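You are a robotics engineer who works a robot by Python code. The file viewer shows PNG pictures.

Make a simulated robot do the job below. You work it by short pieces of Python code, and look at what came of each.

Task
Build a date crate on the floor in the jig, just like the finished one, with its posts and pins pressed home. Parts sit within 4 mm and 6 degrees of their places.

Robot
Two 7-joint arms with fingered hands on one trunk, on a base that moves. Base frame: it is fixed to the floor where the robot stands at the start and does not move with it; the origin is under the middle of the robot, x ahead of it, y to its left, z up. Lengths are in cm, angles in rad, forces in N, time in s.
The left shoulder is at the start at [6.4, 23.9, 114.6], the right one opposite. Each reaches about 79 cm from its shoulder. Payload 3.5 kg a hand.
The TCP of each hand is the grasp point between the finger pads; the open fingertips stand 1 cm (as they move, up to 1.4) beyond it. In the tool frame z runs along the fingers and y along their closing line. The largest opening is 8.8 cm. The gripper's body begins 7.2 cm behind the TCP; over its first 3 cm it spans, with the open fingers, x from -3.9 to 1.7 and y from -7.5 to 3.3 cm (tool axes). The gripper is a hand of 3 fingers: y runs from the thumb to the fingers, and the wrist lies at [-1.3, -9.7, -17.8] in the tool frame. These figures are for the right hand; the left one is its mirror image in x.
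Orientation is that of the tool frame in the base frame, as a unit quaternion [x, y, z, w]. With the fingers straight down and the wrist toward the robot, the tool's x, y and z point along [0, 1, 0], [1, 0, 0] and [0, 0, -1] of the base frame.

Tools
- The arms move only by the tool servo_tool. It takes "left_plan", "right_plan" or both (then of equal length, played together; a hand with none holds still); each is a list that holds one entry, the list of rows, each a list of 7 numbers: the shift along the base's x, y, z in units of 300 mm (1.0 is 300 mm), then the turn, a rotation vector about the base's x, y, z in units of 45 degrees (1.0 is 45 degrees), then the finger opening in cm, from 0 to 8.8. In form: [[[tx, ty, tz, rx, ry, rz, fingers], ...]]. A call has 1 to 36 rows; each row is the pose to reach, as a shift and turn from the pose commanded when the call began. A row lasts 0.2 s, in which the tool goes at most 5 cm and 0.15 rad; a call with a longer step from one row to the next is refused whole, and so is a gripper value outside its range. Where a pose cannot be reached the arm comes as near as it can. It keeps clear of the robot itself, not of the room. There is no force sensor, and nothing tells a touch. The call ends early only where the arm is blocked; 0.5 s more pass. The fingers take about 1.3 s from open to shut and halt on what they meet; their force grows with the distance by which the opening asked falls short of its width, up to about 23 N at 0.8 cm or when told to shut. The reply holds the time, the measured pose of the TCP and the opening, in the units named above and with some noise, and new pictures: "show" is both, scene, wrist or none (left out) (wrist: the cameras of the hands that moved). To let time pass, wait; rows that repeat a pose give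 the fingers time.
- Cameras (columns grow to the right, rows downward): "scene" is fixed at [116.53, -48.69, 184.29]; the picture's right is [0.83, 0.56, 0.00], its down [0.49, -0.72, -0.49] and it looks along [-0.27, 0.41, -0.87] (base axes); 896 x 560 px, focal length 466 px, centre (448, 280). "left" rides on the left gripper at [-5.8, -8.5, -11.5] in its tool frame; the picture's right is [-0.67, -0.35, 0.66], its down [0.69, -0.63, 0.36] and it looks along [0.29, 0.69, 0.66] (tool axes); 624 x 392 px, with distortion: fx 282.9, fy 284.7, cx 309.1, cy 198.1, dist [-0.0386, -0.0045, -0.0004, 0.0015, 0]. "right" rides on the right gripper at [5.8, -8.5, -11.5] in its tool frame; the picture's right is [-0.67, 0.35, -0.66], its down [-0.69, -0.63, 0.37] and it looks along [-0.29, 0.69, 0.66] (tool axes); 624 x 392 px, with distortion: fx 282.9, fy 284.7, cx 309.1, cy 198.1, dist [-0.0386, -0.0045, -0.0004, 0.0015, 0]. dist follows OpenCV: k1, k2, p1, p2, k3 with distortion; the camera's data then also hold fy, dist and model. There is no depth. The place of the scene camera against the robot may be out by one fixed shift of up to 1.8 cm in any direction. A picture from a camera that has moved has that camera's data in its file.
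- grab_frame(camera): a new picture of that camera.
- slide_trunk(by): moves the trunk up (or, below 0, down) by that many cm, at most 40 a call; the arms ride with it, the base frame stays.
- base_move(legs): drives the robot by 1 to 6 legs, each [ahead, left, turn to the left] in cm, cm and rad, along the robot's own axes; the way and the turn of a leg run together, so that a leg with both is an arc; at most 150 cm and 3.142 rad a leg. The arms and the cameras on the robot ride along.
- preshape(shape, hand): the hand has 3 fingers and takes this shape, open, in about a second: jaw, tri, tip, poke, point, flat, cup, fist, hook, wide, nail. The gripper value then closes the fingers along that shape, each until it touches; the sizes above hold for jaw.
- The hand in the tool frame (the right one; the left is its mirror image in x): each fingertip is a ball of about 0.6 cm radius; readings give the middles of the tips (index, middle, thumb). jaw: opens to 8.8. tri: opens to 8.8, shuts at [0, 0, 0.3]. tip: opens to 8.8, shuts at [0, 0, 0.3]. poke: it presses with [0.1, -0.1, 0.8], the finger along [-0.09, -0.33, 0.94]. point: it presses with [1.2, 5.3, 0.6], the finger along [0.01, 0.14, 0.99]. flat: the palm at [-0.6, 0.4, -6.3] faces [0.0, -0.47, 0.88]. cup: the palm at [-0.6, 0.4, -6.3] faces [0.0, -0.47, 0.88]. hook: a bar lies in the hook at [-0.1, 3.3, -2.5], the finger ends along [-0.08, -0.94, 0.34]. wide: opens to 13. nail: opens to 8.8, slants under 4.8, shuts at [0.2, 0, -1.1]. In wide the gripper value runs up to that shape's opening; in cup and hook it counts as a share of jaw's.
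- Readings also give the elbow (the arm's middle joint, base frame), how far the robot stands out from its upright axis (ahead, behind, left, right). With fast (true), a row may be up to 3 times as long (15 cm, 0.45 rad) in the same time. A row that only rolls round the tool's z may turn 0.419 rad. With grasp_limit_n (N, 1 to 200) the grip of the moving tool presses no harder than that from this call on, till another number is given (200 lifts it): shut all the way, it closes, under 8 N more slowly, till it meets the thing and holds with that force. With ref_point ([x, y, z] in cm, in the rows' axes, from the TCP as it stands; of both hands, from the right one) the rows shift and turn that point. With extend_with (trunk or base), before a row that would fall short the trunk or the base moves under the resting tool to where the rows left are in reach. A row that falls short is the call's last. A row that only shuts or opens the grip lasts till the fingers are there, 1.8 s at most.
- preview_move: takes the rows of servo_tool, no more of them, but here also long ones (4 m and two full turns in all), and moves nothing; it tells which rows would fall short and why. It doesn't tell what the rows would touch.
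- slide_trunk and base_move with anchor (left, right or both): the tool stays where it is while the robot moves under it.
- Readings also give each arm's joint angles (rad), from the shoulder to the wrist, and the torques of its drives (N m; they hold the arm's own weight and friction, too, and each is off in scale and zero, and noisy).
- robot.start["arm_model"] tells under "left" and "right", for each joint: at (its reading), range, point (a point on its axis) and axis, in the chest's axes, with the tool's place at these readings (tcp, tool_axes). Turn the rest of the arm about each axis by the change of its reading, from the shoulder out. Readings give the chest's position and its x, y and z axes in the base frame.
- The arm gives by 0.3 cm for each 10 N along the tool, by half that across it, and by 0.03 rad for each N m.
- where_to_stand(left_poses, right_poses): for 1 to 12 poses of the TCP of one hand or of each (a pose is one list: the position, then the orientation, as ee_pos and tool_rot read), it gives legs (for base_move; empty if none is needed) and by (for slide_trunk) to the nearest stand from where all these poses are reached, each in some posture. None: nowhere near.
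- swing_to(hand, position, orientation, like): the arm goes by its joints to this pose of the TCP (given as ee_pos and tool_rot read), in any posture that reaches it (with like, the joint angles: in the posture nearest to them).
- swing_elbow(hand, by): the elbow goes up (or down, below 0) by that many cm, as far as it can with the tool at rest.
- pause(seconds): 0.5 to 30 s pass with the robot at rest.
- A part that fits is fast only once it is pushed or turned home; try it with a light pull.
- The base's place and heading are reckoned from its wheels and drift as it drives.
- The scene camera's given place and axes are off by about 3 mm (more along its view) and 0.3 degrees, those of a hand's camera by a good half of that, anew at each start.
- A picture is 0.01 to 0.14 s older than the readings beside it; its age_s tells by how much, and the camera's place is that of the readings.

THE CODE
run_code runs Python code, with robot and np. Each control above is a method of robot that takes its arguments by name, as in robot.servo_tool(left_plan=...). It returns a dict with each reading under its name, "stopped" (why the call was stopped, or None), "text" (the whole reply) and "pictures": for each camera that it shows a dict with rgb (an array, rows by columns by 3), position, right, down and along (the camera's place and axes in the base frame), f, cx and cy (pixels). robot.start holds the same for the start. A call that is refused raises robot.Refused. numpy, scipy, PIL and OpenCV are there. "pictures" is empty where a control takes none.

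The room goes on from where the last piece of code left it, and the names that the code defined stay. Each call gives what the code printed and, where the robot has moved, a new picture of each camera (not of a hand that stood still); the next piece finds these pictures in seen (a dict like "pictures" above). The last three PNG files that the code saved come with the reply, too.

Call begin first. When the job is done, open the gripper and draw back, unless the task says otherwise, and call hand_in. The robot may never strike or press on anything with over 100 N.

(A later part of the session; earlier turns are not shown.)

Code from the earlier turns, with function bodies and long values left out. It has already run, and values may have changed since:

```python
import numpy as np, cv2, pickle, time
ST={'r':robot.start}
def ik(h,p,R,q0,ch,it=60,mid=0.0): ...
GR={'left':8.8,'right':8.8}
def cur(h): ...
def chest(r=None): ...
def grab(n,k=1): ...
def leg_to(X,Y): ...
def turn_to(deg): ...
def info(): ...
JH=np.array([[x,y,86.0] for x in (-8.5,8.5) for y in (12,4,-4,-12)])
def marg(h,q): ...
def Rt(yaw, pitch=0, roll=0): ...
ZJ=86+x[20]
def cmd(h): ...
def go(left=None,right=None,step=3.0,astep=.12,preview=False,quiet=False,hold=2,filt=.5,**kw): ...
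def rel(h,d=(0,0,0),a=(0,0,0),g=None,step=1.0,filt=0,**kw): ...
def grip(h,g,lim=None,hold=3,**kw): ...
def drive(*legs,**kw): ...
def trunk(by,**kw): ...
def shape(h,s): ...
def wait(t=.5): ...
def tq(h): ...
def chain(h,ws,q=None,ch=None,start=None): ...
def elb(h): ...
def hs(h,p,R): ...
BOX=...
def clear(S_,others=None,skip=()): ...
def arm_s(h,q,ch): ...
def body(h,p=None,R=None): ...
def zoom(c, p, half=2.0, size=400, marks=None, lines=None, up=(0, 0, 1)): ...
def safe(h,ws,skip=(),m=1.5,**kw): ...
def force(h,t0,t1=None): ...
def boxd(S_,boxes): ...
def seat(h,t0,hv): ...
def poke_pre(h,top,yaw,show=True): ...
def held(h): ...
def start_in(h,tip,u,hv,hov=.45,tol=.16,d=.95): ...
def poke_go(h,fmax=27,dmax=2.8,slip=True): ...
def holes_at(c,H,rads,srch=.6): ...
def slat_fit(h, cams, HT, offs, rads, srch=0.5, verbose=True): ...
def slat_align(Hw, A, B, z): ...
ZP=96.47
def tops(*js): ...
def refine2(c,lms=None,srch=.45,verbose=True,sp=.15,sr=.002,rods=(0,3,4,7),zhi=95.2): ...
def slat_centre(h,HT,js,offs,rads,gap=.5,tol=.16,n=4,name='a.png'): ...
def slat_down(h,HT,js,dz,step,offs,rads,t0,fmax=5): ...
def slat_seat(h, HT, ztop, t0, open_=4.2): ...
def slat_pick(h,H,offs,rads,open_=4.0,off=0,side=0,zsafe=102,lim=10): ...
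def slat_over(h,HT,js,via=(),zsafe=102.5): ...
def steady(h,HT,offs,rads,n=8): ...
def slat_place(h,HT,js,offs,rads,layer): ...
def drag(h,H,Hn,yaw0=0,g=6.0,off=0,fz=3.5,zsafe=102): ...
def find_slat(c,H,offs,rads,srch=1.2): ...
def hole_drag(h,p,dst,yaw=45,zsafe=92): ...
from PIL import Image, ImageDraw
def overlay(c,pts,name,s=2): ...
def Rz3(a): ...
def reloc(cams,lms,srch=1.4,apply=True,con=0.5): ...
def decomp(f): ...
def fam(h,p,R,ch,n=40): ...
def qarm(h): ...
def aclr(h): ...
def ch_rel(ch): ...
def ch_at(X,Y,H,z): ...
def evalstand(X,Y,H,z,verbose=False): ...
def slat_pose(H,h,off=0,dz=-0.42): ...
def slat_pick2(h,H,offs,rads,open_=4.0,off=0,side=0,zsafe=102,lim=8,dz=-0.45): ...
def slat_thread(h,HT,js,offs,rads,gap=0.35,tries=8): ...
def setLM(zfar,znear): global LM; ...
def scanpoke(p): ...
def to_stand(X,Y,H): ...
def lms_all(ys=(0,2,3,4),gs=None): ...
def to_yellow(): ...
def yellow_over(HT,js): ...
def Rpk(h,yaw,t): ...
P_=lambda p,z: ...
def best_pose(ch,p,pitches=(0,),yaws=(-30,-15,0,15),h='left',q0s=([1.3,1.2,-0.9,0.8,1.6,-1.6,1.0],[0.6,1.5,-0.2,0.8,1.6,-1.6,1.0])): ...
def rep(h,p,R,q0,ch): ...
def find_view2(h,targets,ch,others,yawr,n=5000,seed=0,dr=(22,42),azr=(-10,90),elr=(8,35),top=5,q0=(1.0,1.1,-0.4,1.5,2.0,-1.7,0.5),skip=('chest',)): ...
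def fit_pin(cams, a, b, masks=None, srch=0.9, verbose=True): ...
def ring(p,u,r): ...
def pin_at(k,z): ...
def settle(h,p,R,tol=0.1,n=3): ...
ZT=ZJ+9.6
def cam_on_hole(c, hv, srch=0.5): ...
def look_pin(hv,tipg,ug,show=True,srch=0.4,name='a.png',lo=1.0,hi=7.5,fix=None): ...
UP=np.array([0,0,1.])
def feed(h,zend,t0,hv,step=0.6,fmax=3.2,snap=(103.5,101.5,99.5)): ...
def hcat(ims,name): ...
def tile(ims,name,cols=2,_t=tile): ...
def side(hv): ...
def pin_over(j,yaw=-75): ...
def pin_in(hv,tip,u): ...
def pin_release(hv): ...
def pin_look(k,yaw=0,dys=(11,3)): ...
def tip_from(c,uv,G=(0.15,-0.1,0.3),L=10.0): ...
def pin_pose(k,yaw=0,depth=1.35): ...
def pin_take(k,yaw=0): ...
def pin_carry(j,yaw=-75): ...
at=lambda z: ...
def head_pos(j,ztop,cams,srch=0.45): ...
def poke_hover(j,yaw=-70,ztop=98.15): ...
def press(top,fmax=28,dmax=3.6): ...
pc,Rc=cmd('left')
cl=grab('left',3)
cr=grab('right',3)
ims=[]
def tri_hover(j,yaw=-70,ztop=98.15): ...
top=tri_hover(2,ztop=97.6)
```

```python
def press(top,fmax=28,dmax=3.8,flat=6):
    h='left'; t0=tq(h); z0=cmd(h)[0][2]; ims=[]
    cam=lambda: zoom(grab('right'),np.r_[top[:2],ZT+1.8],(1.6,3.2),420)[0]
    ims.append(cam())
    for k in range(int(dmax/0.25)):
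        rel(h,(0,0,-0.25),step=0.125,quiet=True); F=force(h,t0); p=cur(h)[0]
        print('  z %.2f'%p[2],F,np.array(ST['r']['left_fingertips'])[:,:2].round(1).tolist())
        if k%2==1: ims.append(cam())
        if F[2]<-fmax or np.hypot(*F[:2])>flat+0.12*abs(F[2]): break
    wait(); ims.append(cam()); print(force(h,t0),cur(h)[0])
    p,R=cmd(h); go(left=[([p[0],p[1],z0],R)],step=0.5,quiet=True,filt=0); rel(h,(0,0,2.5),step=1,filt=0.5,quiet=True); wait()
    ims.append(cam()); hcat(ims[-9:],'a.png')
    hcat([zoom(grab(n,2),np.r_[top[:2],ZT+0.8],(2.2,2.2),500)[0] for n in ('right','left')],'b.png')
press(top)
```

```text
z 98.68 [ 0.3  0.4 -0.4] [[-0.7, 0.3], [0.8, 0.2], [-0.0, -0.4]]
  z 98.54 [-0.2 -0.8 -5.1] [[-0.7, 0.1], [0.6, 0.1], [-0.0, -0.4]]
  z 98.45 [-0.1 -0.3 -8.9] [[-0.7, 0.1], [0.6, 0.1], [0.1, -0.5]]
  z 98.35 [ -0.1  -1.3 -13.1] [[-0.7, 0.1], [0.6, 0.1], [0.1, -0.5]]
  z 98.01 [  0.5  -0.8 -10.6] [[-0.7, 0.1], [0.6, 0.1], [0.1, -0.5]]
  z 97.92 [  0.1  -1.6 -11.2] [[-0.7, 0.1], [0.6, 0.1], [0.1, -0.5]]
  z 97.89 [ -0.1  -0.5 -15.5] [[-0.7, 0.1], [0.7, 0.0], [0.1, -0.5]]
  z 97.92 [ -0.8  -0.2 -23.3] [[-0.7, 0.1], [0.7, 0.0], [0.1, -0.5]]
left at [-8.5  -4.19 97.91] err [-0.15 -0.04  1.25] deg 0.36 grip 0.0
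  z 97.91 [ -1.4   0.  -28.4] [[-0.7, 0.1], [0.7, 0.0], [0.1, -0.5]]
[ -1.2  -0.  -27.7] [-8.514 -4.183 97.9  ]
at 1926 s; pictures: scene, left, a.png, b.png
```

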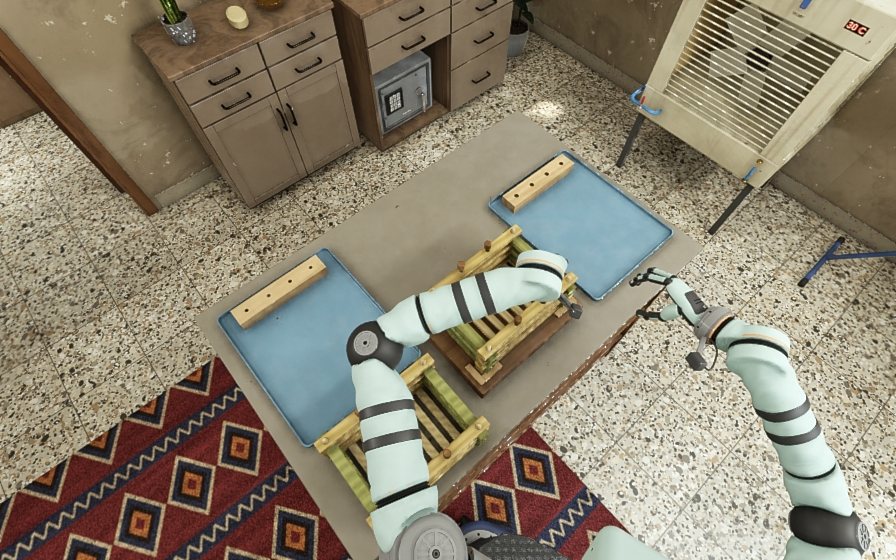

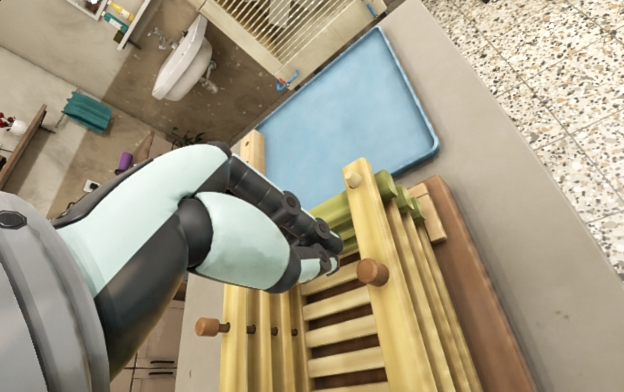

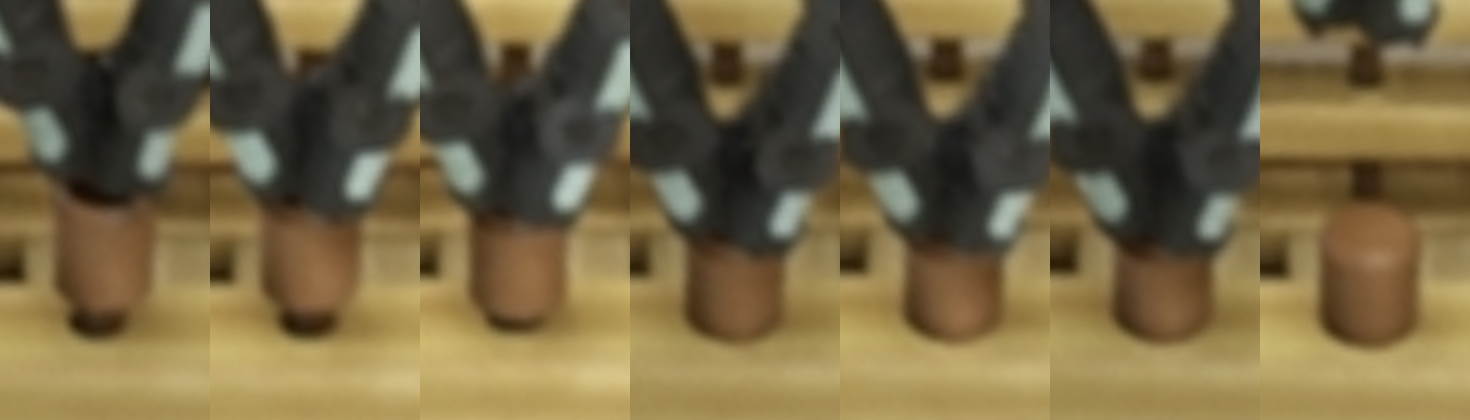

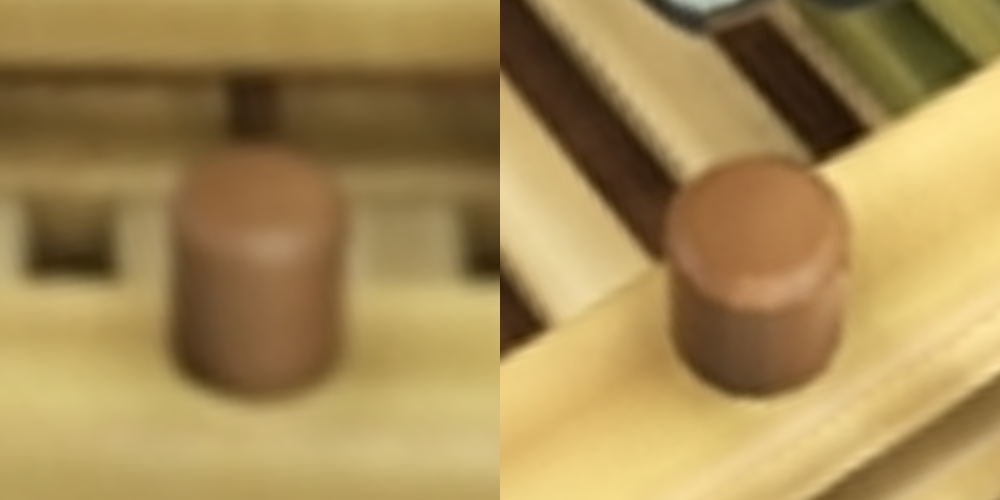

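```python
top=tri_hover(1,ztop=98.15)
```

```text
head 1 [-8.58  3.94] [5, 3]
  settled [ 0.07 -0.    0.2 ]
[[-0.71, 0.03, 0.3], [0.7, 0.11, 0.24], [-0.01, -0.53, 0.22]] [ 1.435  1.415 -0.925  2.018  1.693 -1.531  1.384] [  2.3  39.5 112.6] 12.3
at 1937 s; pictures: scene, left, a.png
```

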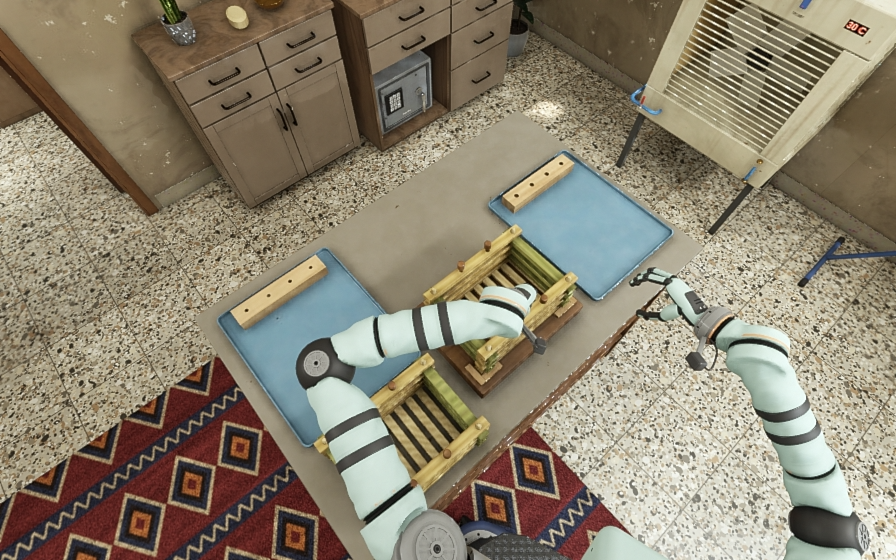

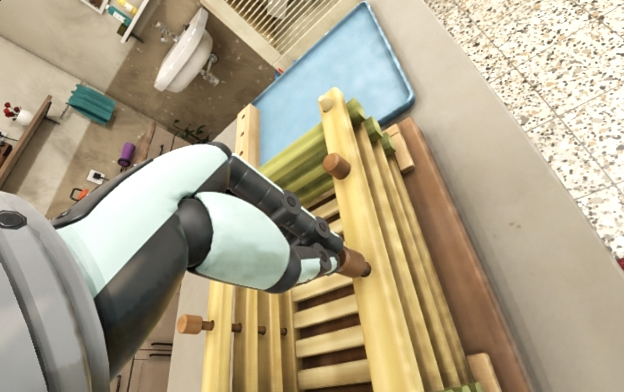

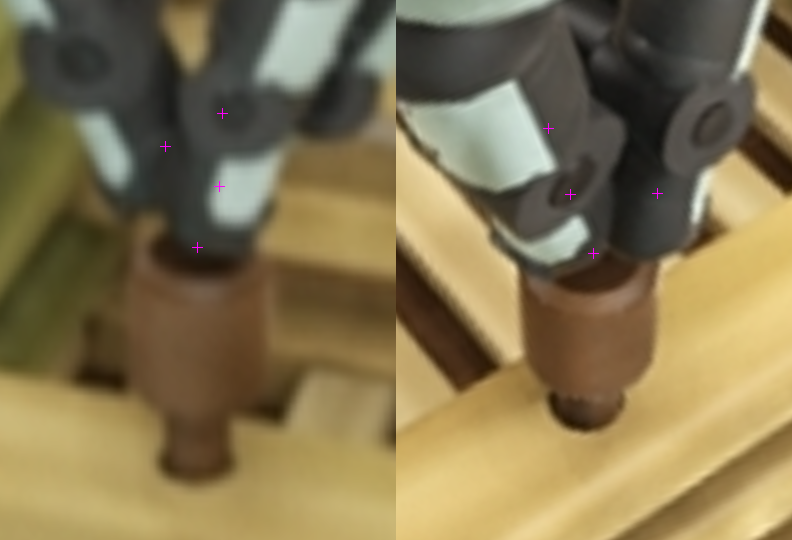

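```python
rel('left',(-0.05,-0.08,0),quiet=True); press(top,dmax=4.0)
```

```text
z 99.25 [ 0.3 -0.1 -0.5] [[-0.7, 0.0], [0.7, 0.1], [-0.0, -0.5]]
  z 99.08 [ 0.3  0.4 -2.2] [[-0.7, 0.0], [0.7, 0.1], [-0.0, -0.5]]
  z 98.67 [ 0.8 -0.1 -1.6] [[-0.7, 0.2], [0.6, 0.2], [0.0, -0.4]]
  z 98.50 [ 0.   0.6 -4.7] [[-0.8, 0.0], [0.7, -0.0], [0.0, -0.6]]
  z 98.44 [-0.   0.2 -6.4] [[-0.8, 0.0], [0.7, -0.0], [0.0, -0.6]]
  z 98.38 [  0.1  -0.7 -11. ] [[-0.8, 0.0], [0.7, -0.0], [0.0, -0.6]]
  z 98.12 [ 0.1  0.5 -9.9] [[-0.8, 0.0], [0.7, -0.0], [0.0, -0.6]]
  z 97.94 [  0.3   1.  -10.5] [[-0.8, 0.0], [0.7, -0.0], [0.0, -0.6]]
  z 97.92 [  1.    1.3 -17.3] [[-0.8, 0.0], [0.6, 0.0], [0.0, -0.6]]
  z 97.91 [ -0.1   0.7 -20.2] [[-0.8, 0.0], [0.6, 0.0], [0.0, -0.6]]
  z 97.90 [  0.2  -0.3 -24.8] [[-0.8, -0.1], [0.6, 0.0], [0.0, -0.6]]
left at [-8.58  3.85 97.89] err [-0.03  0.06  1.43] deg 0.17 grip 0.0
  z 97.89 [  2.1  -0.5 -29.7] [[-0.8, -0.1], [0.6, 0.0], [0.0, -0.6]]
[  2.6  -1.3 -30. ] [-8.577  3.85  97.89 ]
at 1957 s; pictures: scene, left, a.png, b.png
```

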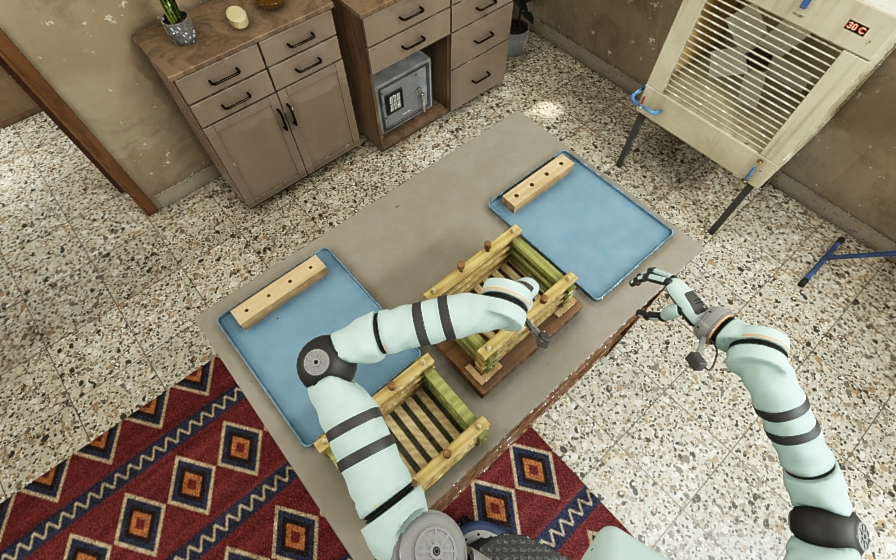

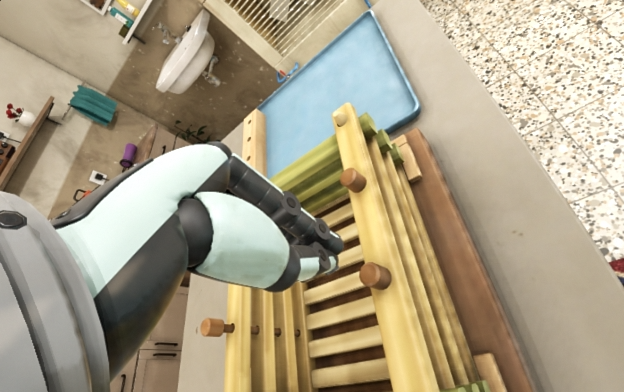

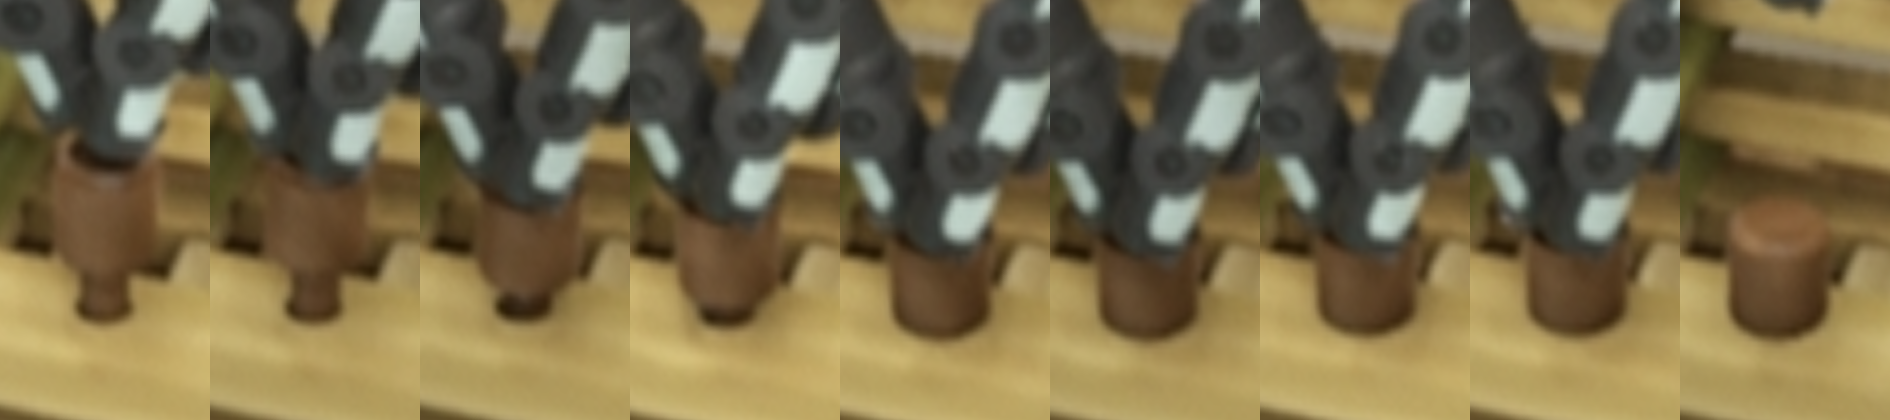

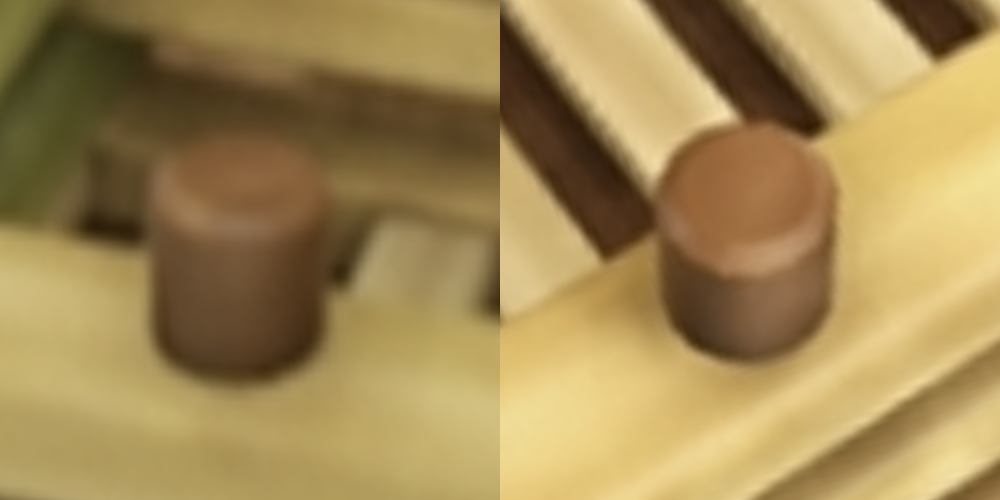

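```python
pc,Rc=cmd('left'); go(left=[(np.r_[pc[:2],104],Rc),([8.5,4,104],Rc)],quiet=True)
pc,Rc=cmd('right'); safe('right',[(pc+[8,1,-2],Rc)],skip=('chest',),quiet=True); print(qarm('right'))
top=tri_hover(5,ztop=98.15)
```

```text
[ 1.564  0.36  -0.681  1.161  1.464 -0.901  0.588]
  head 5 [8.74 4.25] [5, 5]
  settled [0.   0.06 0.06]
[[-0.73, 0.07, 0.32], [0.73, 0.15, 0.32], [-0.03, -0.38, 0.19]] [ 1.312  1.482 -0.859  1.501  1.84  -1.312  0.684] [  3.   41.7 111.5] 12.2
at 1968 s; pictures: scene, right, left, a.png
```

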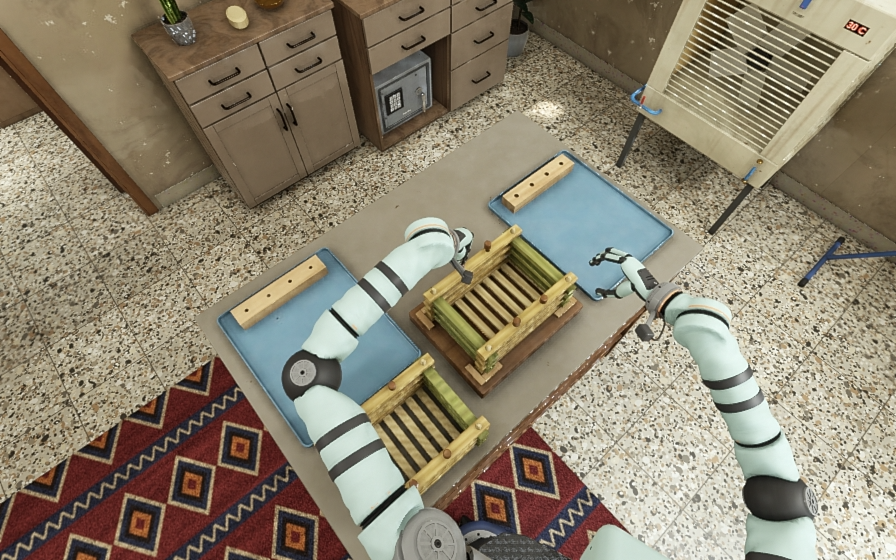

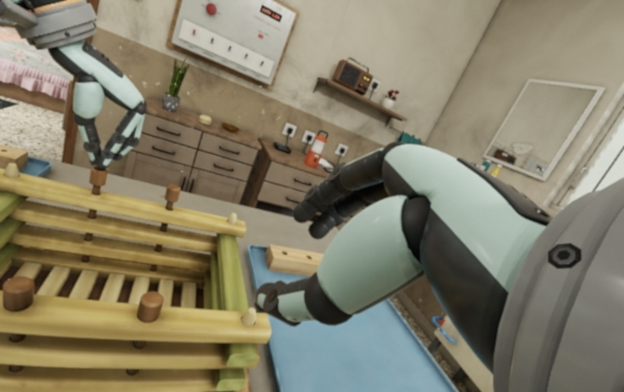

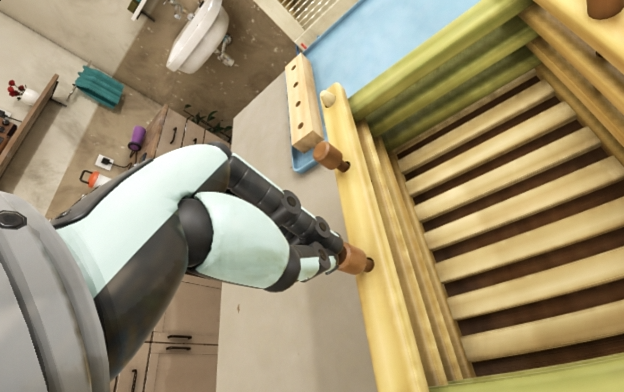

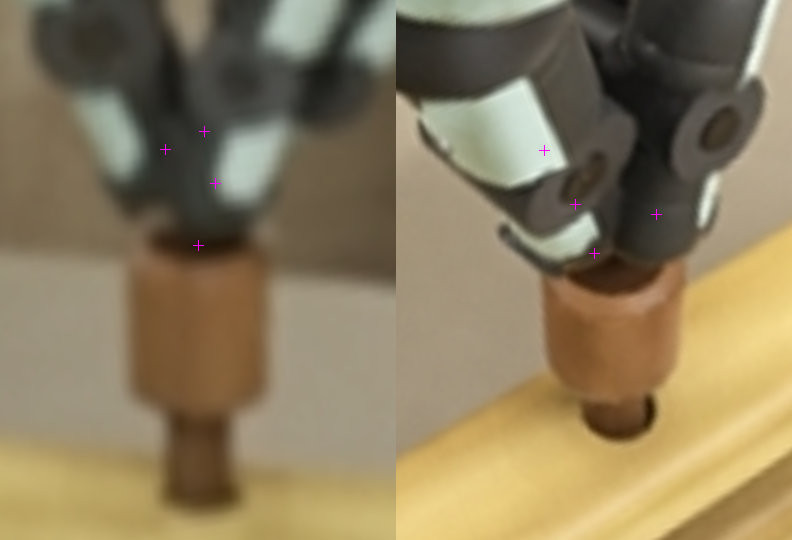

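```python
rel('left',(-0.2,-0.12,0),quiet=True); press(top,dmax=4.0)
```

```text
z 99.23 [ 0.  -0.3  0.4] [[-0.7, 0.1], [0.7, 0.2], [-0.0, -0.4]]
  z 99.02 [ 0.2 -0.  -3.7] [[-0.7, 0.1], [0.7, 0.2], [-0.0, -0.4]]
  z 98.76 [ 0.2  0.1 -2.8] [[-0.7, 0.1], [0.7, 0.2], [-0.0, -0.4]]
  z 98.65 [ 0.5 -0.9 -4.5] [[-0.7, 0.1], [0.7, 0.2], [-0.0, -0.4]]
  z 98.65 [ 0.8 -1.1 -7.6] [[-0.7, 0.1], [0.7, 0.2], [-0.0, -0.3]]
  z 98.50 [  0.8  -1.6 -10.4] [[-0.7, 0.1], [0.7, 0.2], [-0.0, -0.3]]
  z 98.49 [  1.   -1.4 -13.8] [[-0.7, 0.1], [0.7, 0.2], [-0.0, -0.3]]
  z 97.91 [ 0.8 -0.8 -9.8] [[-0.7, 0.1], [0.7, 0.2], [-0.0, -0.3]]
  z 97.92 [  1.   -1.7 -14.8] [[-0.7, 0.1], [0.7, 0.2], [-0.0, -0.3]]
  z 97.90 [  1.1  -2.3 -19.4] [[-0.7, 0.1], [0.7, 0.2], [-0.0, -0.3]]
left at [ 8.44  4.15 97.86] err [-0.11  0.1   1.2 ] deg 0.38 grip 0.0
  z 97.86 [  0.6  -2.4 -24.9] [[-0.7, 0.1], [0.8, 0.2], [0.2, -0.3]]
left at [ 8.39  4.19 97.85] err [-0.16  0.14  1.44] deg 0.46 grip 0.0
  z 97.85 [ -0.2  -2.6 -32.5] [[-0.7, 0.1], [0.8, 0.2], [0.2, -0.3]]
[ -0.4  -2.4 -32.2] [ 8.395  4.185 97.85 ]
at 1988 s; pictures: scene, left, a.png, b.png
```

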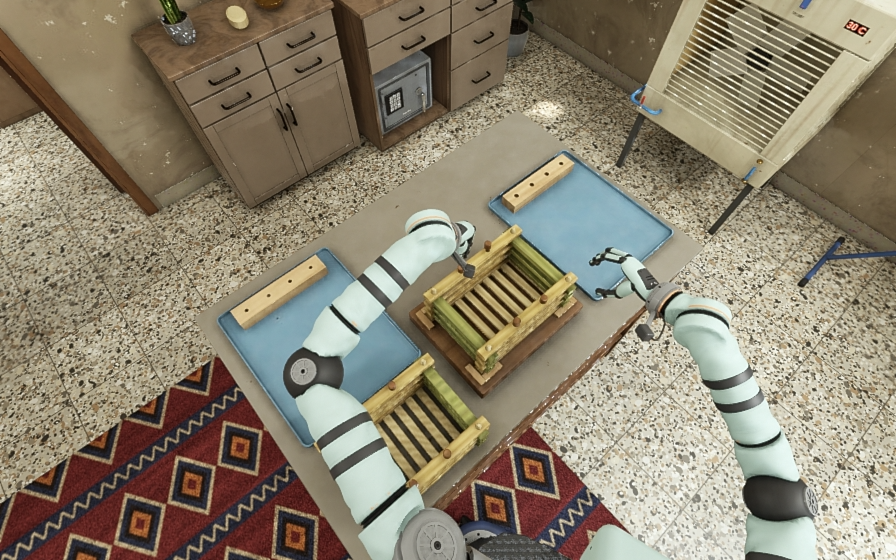

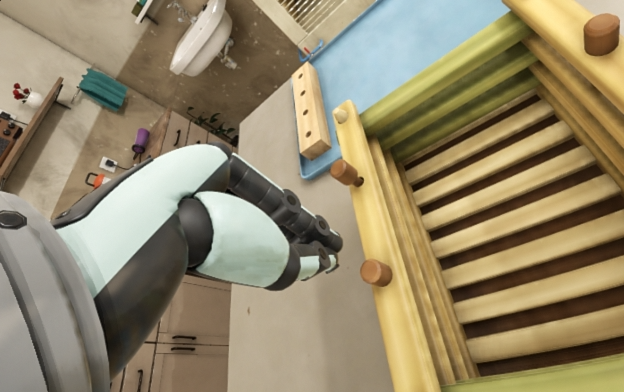

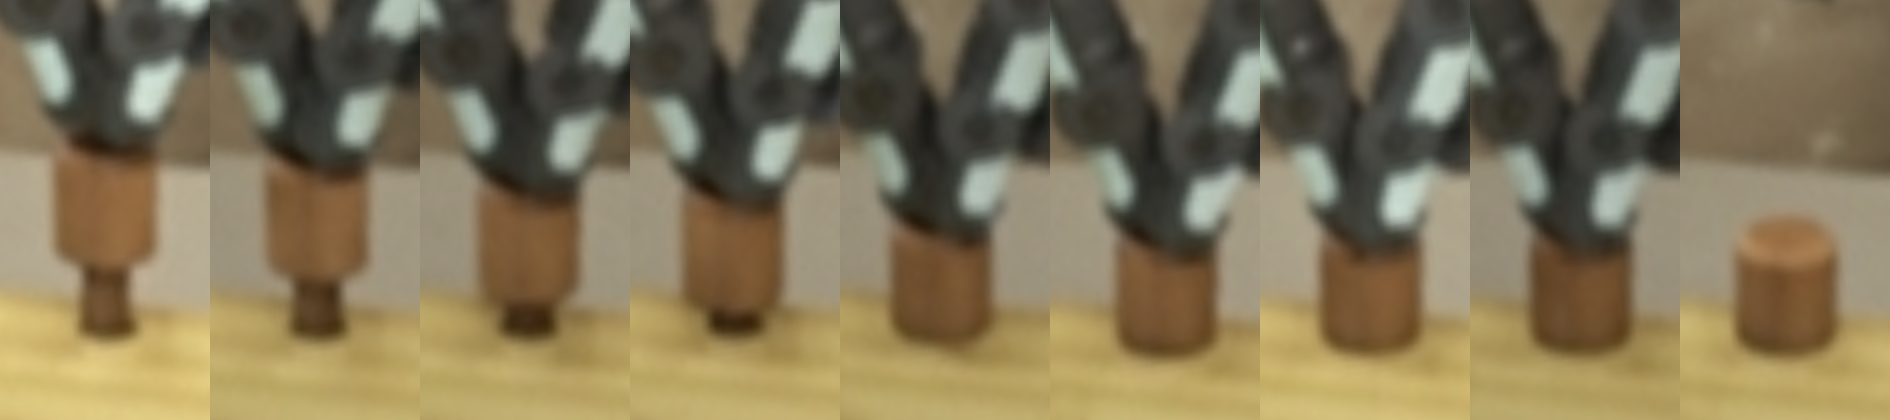

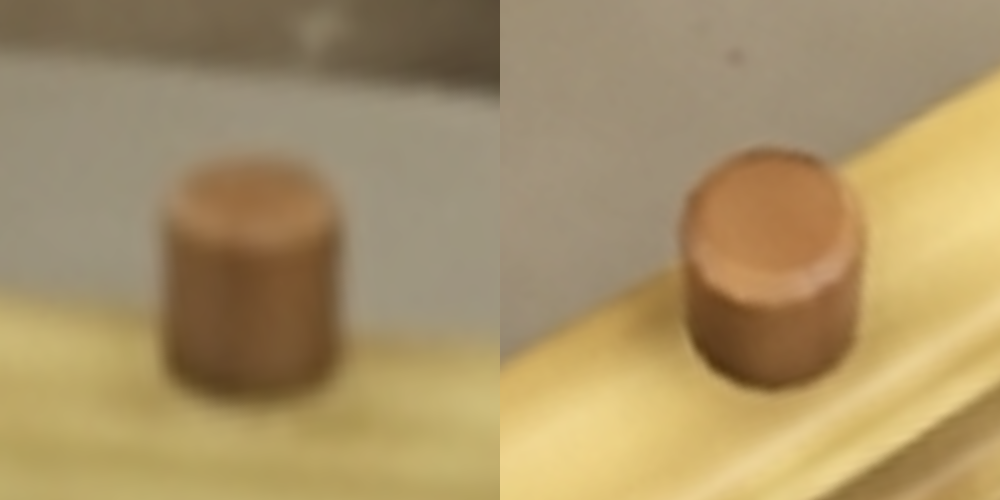

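```python
top=tri_hover(6,ztop=98.15)
```

```text
head 6 [ 8.63 -3.81] [5, 5]
  settled [-0.03  0.04  0.05]
[[-0.76, 0.05, 0.28], [0.85, 0.13, 0.27], [0.0, -0.37, 0.29]] [ 1.463  1.187 -0.873  1.159  1.749 -1.398  0.628] [  1.1  32.8 110.1] 9.9
at 1998 s; pictures: scene, left, a.png
```

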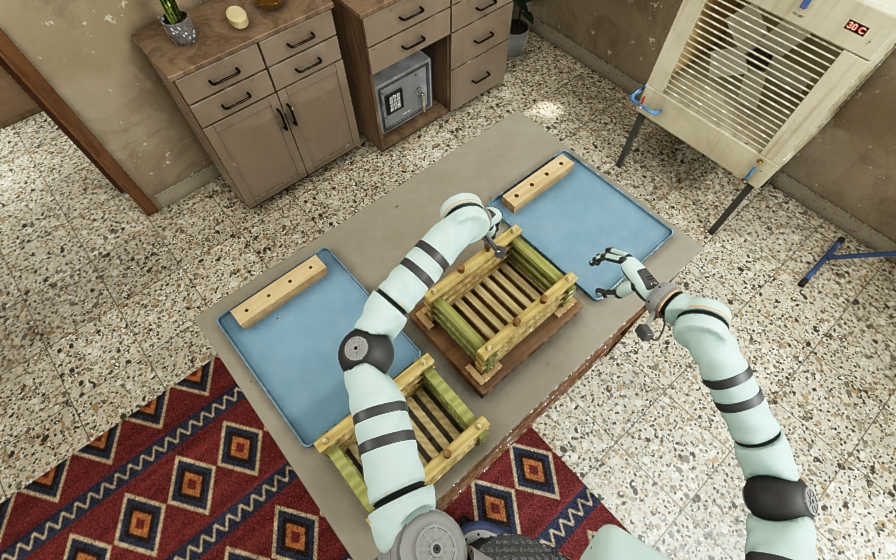

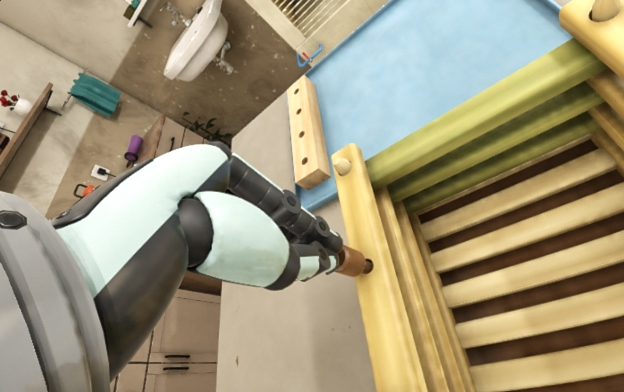

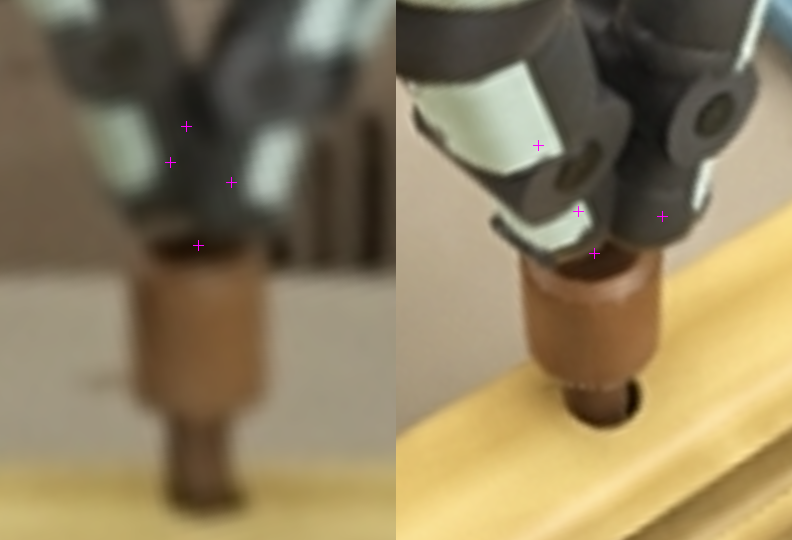

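```python
press(top,dmax=4.0,fmax=26)
```

```text
z 99.18 [ 0.2 -0.2 -0.4] [[-0.8, 0.0], [0.8, 0.1], [0.0, -0.4]]
  z 99.21 [ 0.3  0.5 -1. ] [[-0.7, -0.1], [0.7, 0.2], [0.0, -0.4]]
  z 98.95 [ 0.  -0.  -3.3] [[-0.7, -0.1], [0.7, 0.2], [0.0, -0.4]]
  z 98.52 [ 0.5 -0.8 -2.6] [[-0.7, -0.1], [0.7, 0.0], [0.0, -0.4]]
  z 98.55 [ 0.9 -1.3 -7.5] [[-0.7, -0.1], [0.7, 0.0], [0.0, -0.4]]
  z 98.36 [  1.5  -2.1 -11. ] [[-0.7, -0.1], [0.7, 0.0], [0.0, -0.4]]
  z 98.32 [  1.6  -0.8 -12.9] [[-0.7, -0.1], [0.7, 0.0], [0.0, -0.4]]
  z 97.95 [  1.3  -0.2 -10.7] [[-0.7, -0.1], [0.7, -0.0], [0.0, -0.4]]
  z 97.83 [  1.   -1.3 -11.1] [[-0.7, -0.1], [0.7, -0.0], [0.0, -0.5]]
  z 97.81 [  1.7  -1.8 -17.9] [[-0.7, -0.1], [0.7, -0.0], [0.0, -0.5]]
  z 97.81 [ -1.   -0.7 -24.4] [[-0.7, -0.1], [0.7, -0.0], [0.0, -0.5]]
left at [ 8.52 -3.88 97.81] err [-0.22  0.01  1.23] deg 0.52 grip 0.0
  z 97.81 [ -0.4  -2.5 -26.7] [[-0.7, -0.1], [0.7, -0.0], [0.1, -0.5]]
[ -0.5  -2.3 -26.5] [ 8.506 -3.879 97.8  ]
at 2017 s; pictures: scene, left, a.png, b.png
```

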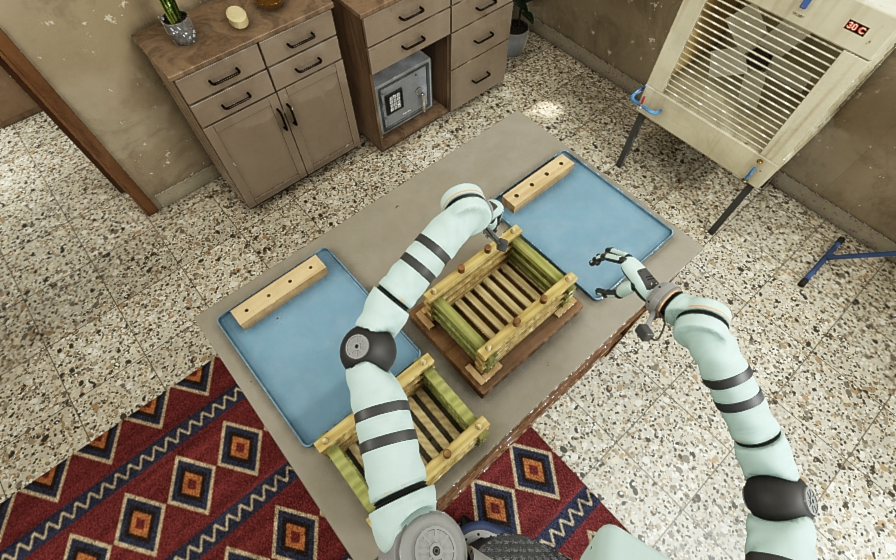

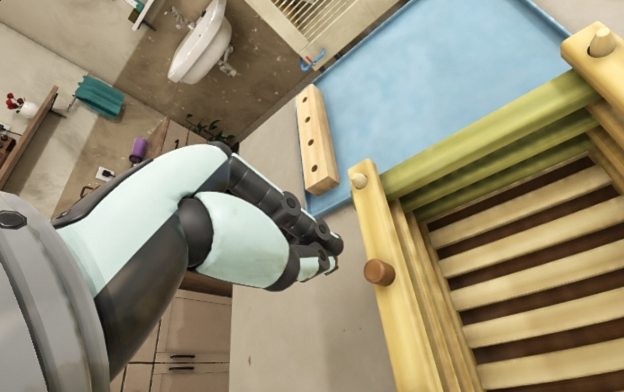

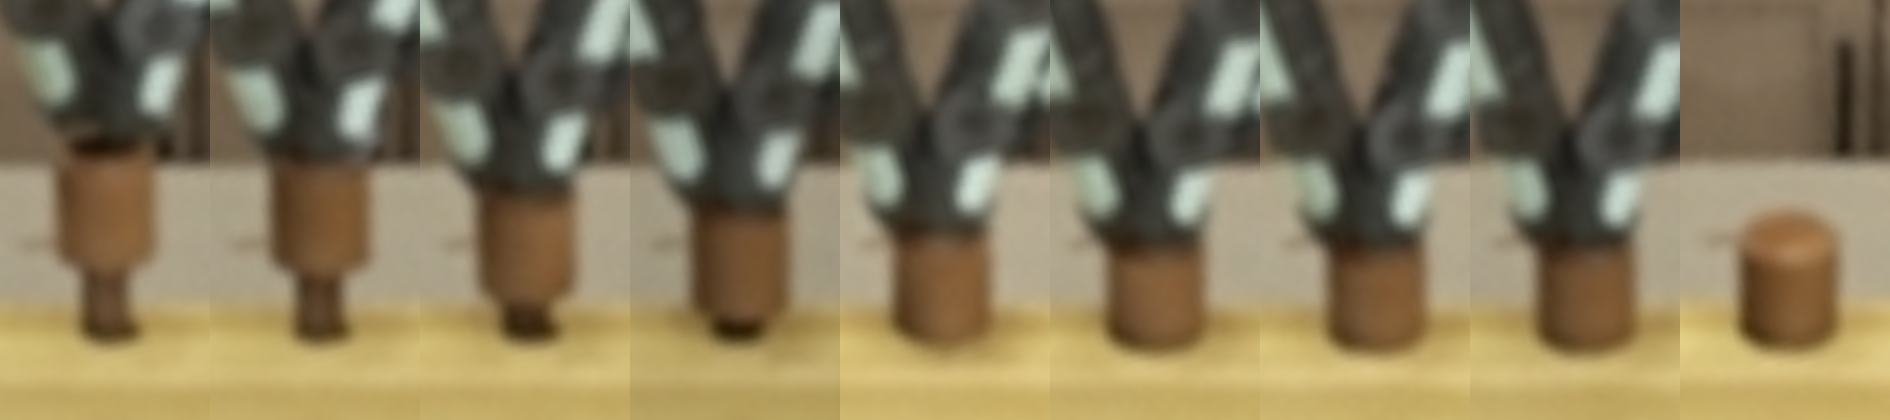

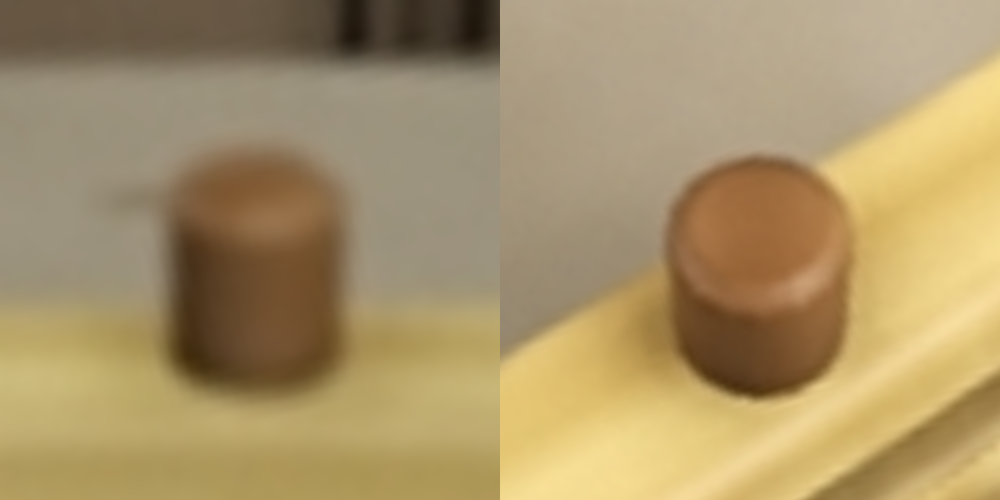

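```python
pc,Rc=cmd('left'); go(left=[(np.r_[pc[:2],106],Rc),([2,8,112],Rt(-62))],quiet=True)
pc,Rc=cmd('right'); safe('right',[(pc+[-8,-2,8],Rc)],skip=('chest',),quiet=True)
shape('left','jaw'); GR['left']=6; grip('left',6,lim=8,hold=1)
trunk(5); info()
drive(leg_to(-60,30)); drive(leg_to(-64,18)); drive(turn_to(0)); info()
```

```text
left jaw 8.21 [[-0.61, 4.46, 0.36], [0.85, 4.57, 0.35], [-0.02, -4.56, 0.18]]
left grip 5.97 [[-0.48, 3.5, 0.4], [0.98, 3.42, 0.28], [0.0, -3.62, 0.31]]
robot at X -52.5 Y 43.8 heading -66.1
chest [-52.823  42.234 114.04 ] trunk [-21.5, 24.0] out [68.2, 26.3, 54.6, 36.2]
left [  2.022   7.853 116.6  ] y [ 0.471 -0.882  0.002] z [ 0.001 -0.002 -1.   ] elbow [  1.114  43.198 121.72 ] q [1.518, 1.484, -0.829, 1.637, 1.976, -1.751, 1.15] grip 6.03 jaw
right [-22.436 -12.078 119.16 ] y [ 0.752 -0.46   0.472] z [ 0.603  0.192 -0.775] elbow [-62.403  -2.208 113.31 ] q [1.543, 0.515, -0.572, 1.21, 1.688, -1.087, 0.564] grip 4.06 jaw
robot at X -60.7 Y 29.5 heading -66.5
robot at X -63.5 Y 18.3 heading -66.1
robot at X -63.4 Y 18.2 heading 3.0
robot at X -63.4 Y 18.2 heading 3.0
chest [-63.556  18.333 114.03 ] trunk [-21.4, 24.0] out [67.9, 25.4, 54.9, 35.1]
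left [-10.854  56.525 116.69 ] y [0.992 0.122 0.   ] z [ 0.    -0.003 -1.   ] elbow [-42.278  67.494 121.71 ] q [1.539, 1.435, -0.845, 1.595, 1.96, -1.773, 1.155] grip 6.03 jaw
right [ -1.069  26.554 119.2  ] y [0.699 0.539 0.47 ] z [ 0.037  0.629 -0.777] elbow [-24.501  -7.215 112.84 ] q [1.541, 0.506, -0.559, 1.152, 1.719, -1.089, 0.504] grip 4.06 jaw
at 2034 s; pictures: scene, right, left
```

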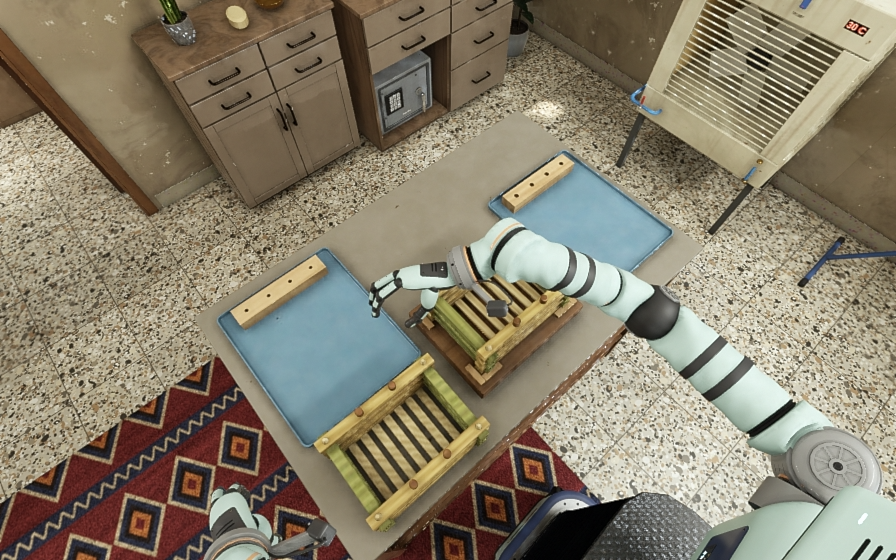

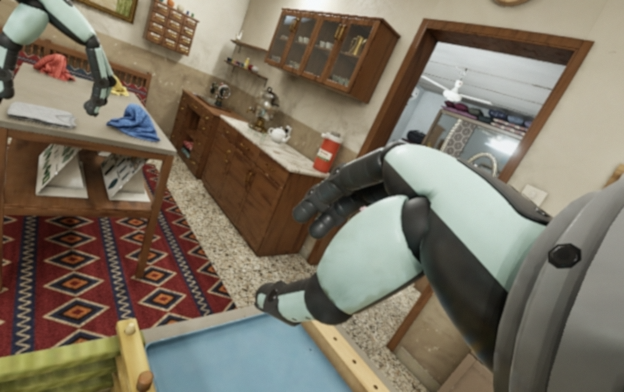

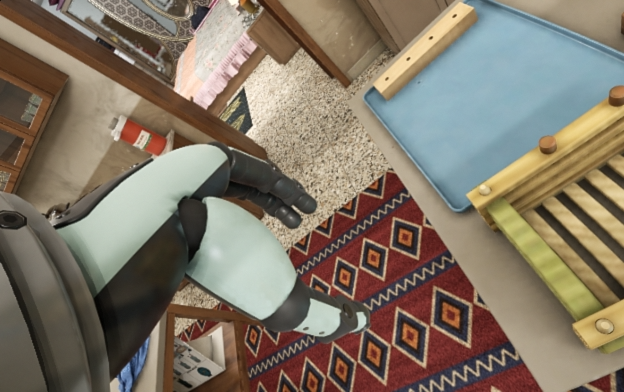

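```python
BOX['chest']=[-90,-48,-10,46,0,160]; BOX['crate']=[-10.5,10.5,-14,14,0,97.2]
ws=[([-10,-5,118],Rt(45,-20)),([-18,-32,114],Rt(35,-10))]
safe('right',ws,skip=('chest',),quiet=True); print(qarm('right'))
OFF=np.array([-9.5,35,-3.85])
TGs=[np.array([-8.5,y,z]) for y in (-13,13) for z in (84.5,97)]
VL=find_view2('left',[t+OFF for t in TGs],chest(),body('right'),(-20,60),n=40000,dr=(20,34),azr=(-15,15),elr=(10,25),top=8,q0=qarm('left'))
for p_,R_,q_ in VL:
    q2,e=ik('left',p_-OFF,R_,q_,chest(),60,mid=0.1)
    print(p_.round(1),'mine: e %.2f m %.2f'%(e,marg('left',q2)),'%.1f %.1f'%(clear(hs('left',p_-OFF,R_),body('right'),('chest',)),clear(arm_s('left',q2,chest()),body('right'),('chest',))))
```

```text
[ 0.309  1.552  0.435  1.37   2.478 -1.778 -0.037]
at 2040 s; pictures: scene, right
```

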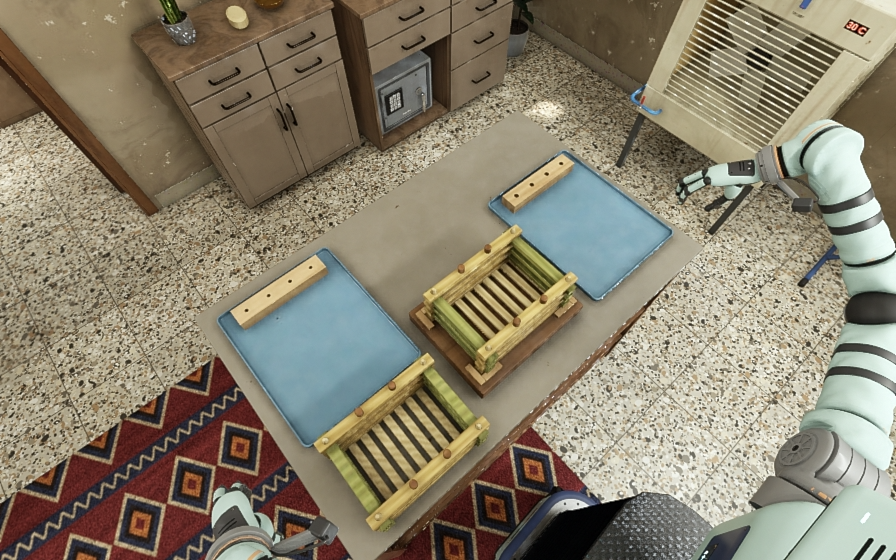

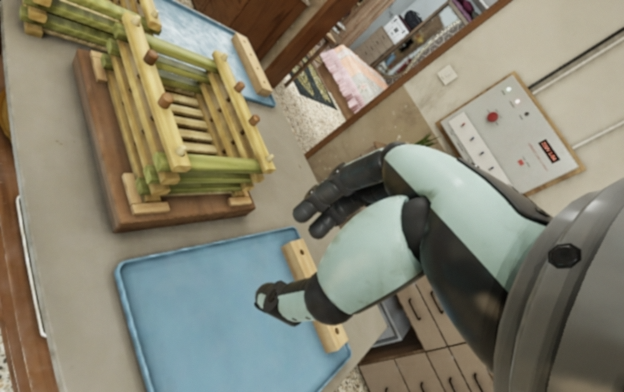

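```python
Rv=Rt(-25,-5); pm=np.array([-8,18,ZT+13])
ws=[(pm+OFF+[0,0,6],Rv),(pm+OFF,Rv)]
chain('left',ws); safe('left',ws,skip=('chest',),quiet=True); wait(); cM=grab('left',4); print(elb('left'))
ws=[(pm+OFF+[0,0,8],Rv),(pm+[0,0,4],Rv),(pm,Rv)]
chain('left',ws); safe('left',ws,skip=('chest',),quiet=True); wait(); cC=grab('left',4); print(elb('left'))
hcat([Image.fromarray(c['rgb']).crop((300,0,624,392)).resize((972,1176),Image.LANCZOS) for c in (cM,cC)],'a.png')
```

```text
[-17.5  53.  110.4] e 0.00 m 0.55 [ 1.07  1.78 -0.63  1.96  2.16 -1.15  0.4 ] elb [-53.  70. 122.] wr [-27.  59. 127.]
[-17.5  53.  104.4] e 0.00 m 0.49 [ 0.93  1.79 -0.68  2.02  2.   -0.94  0.36] elb [-53.  71. 121.] wr [-27.  59. 121.]
[-50.6  71.3 118.9]
[-17.5  53.  112.4] e 0.00 m 0.55 [ 1.13  1.77 -0.63  1.93  2.2  -1.23  0.43] elb [-53.  70. 123.] wr [-27.  59. 129.]
[ -8.   18.  112.2] e 0.00 m 0.53 [ 1.78  0.69 -1.04  1.58  1.68 -1.57  1.28] elb [-29.  49. 121.] wr [-18.  24. 129.]
[ -8.   18.  108.2] e 0.00 m 0.88 [ 1.71  0.69 -1.07  1.63  1.59 -1.52  1.3 ] elb [-29.  50. 119.] wr [-18.  24. 125.]
[-27.5  49.3 117.7]
at 2048 s; pictures: scene, left, a.png
```

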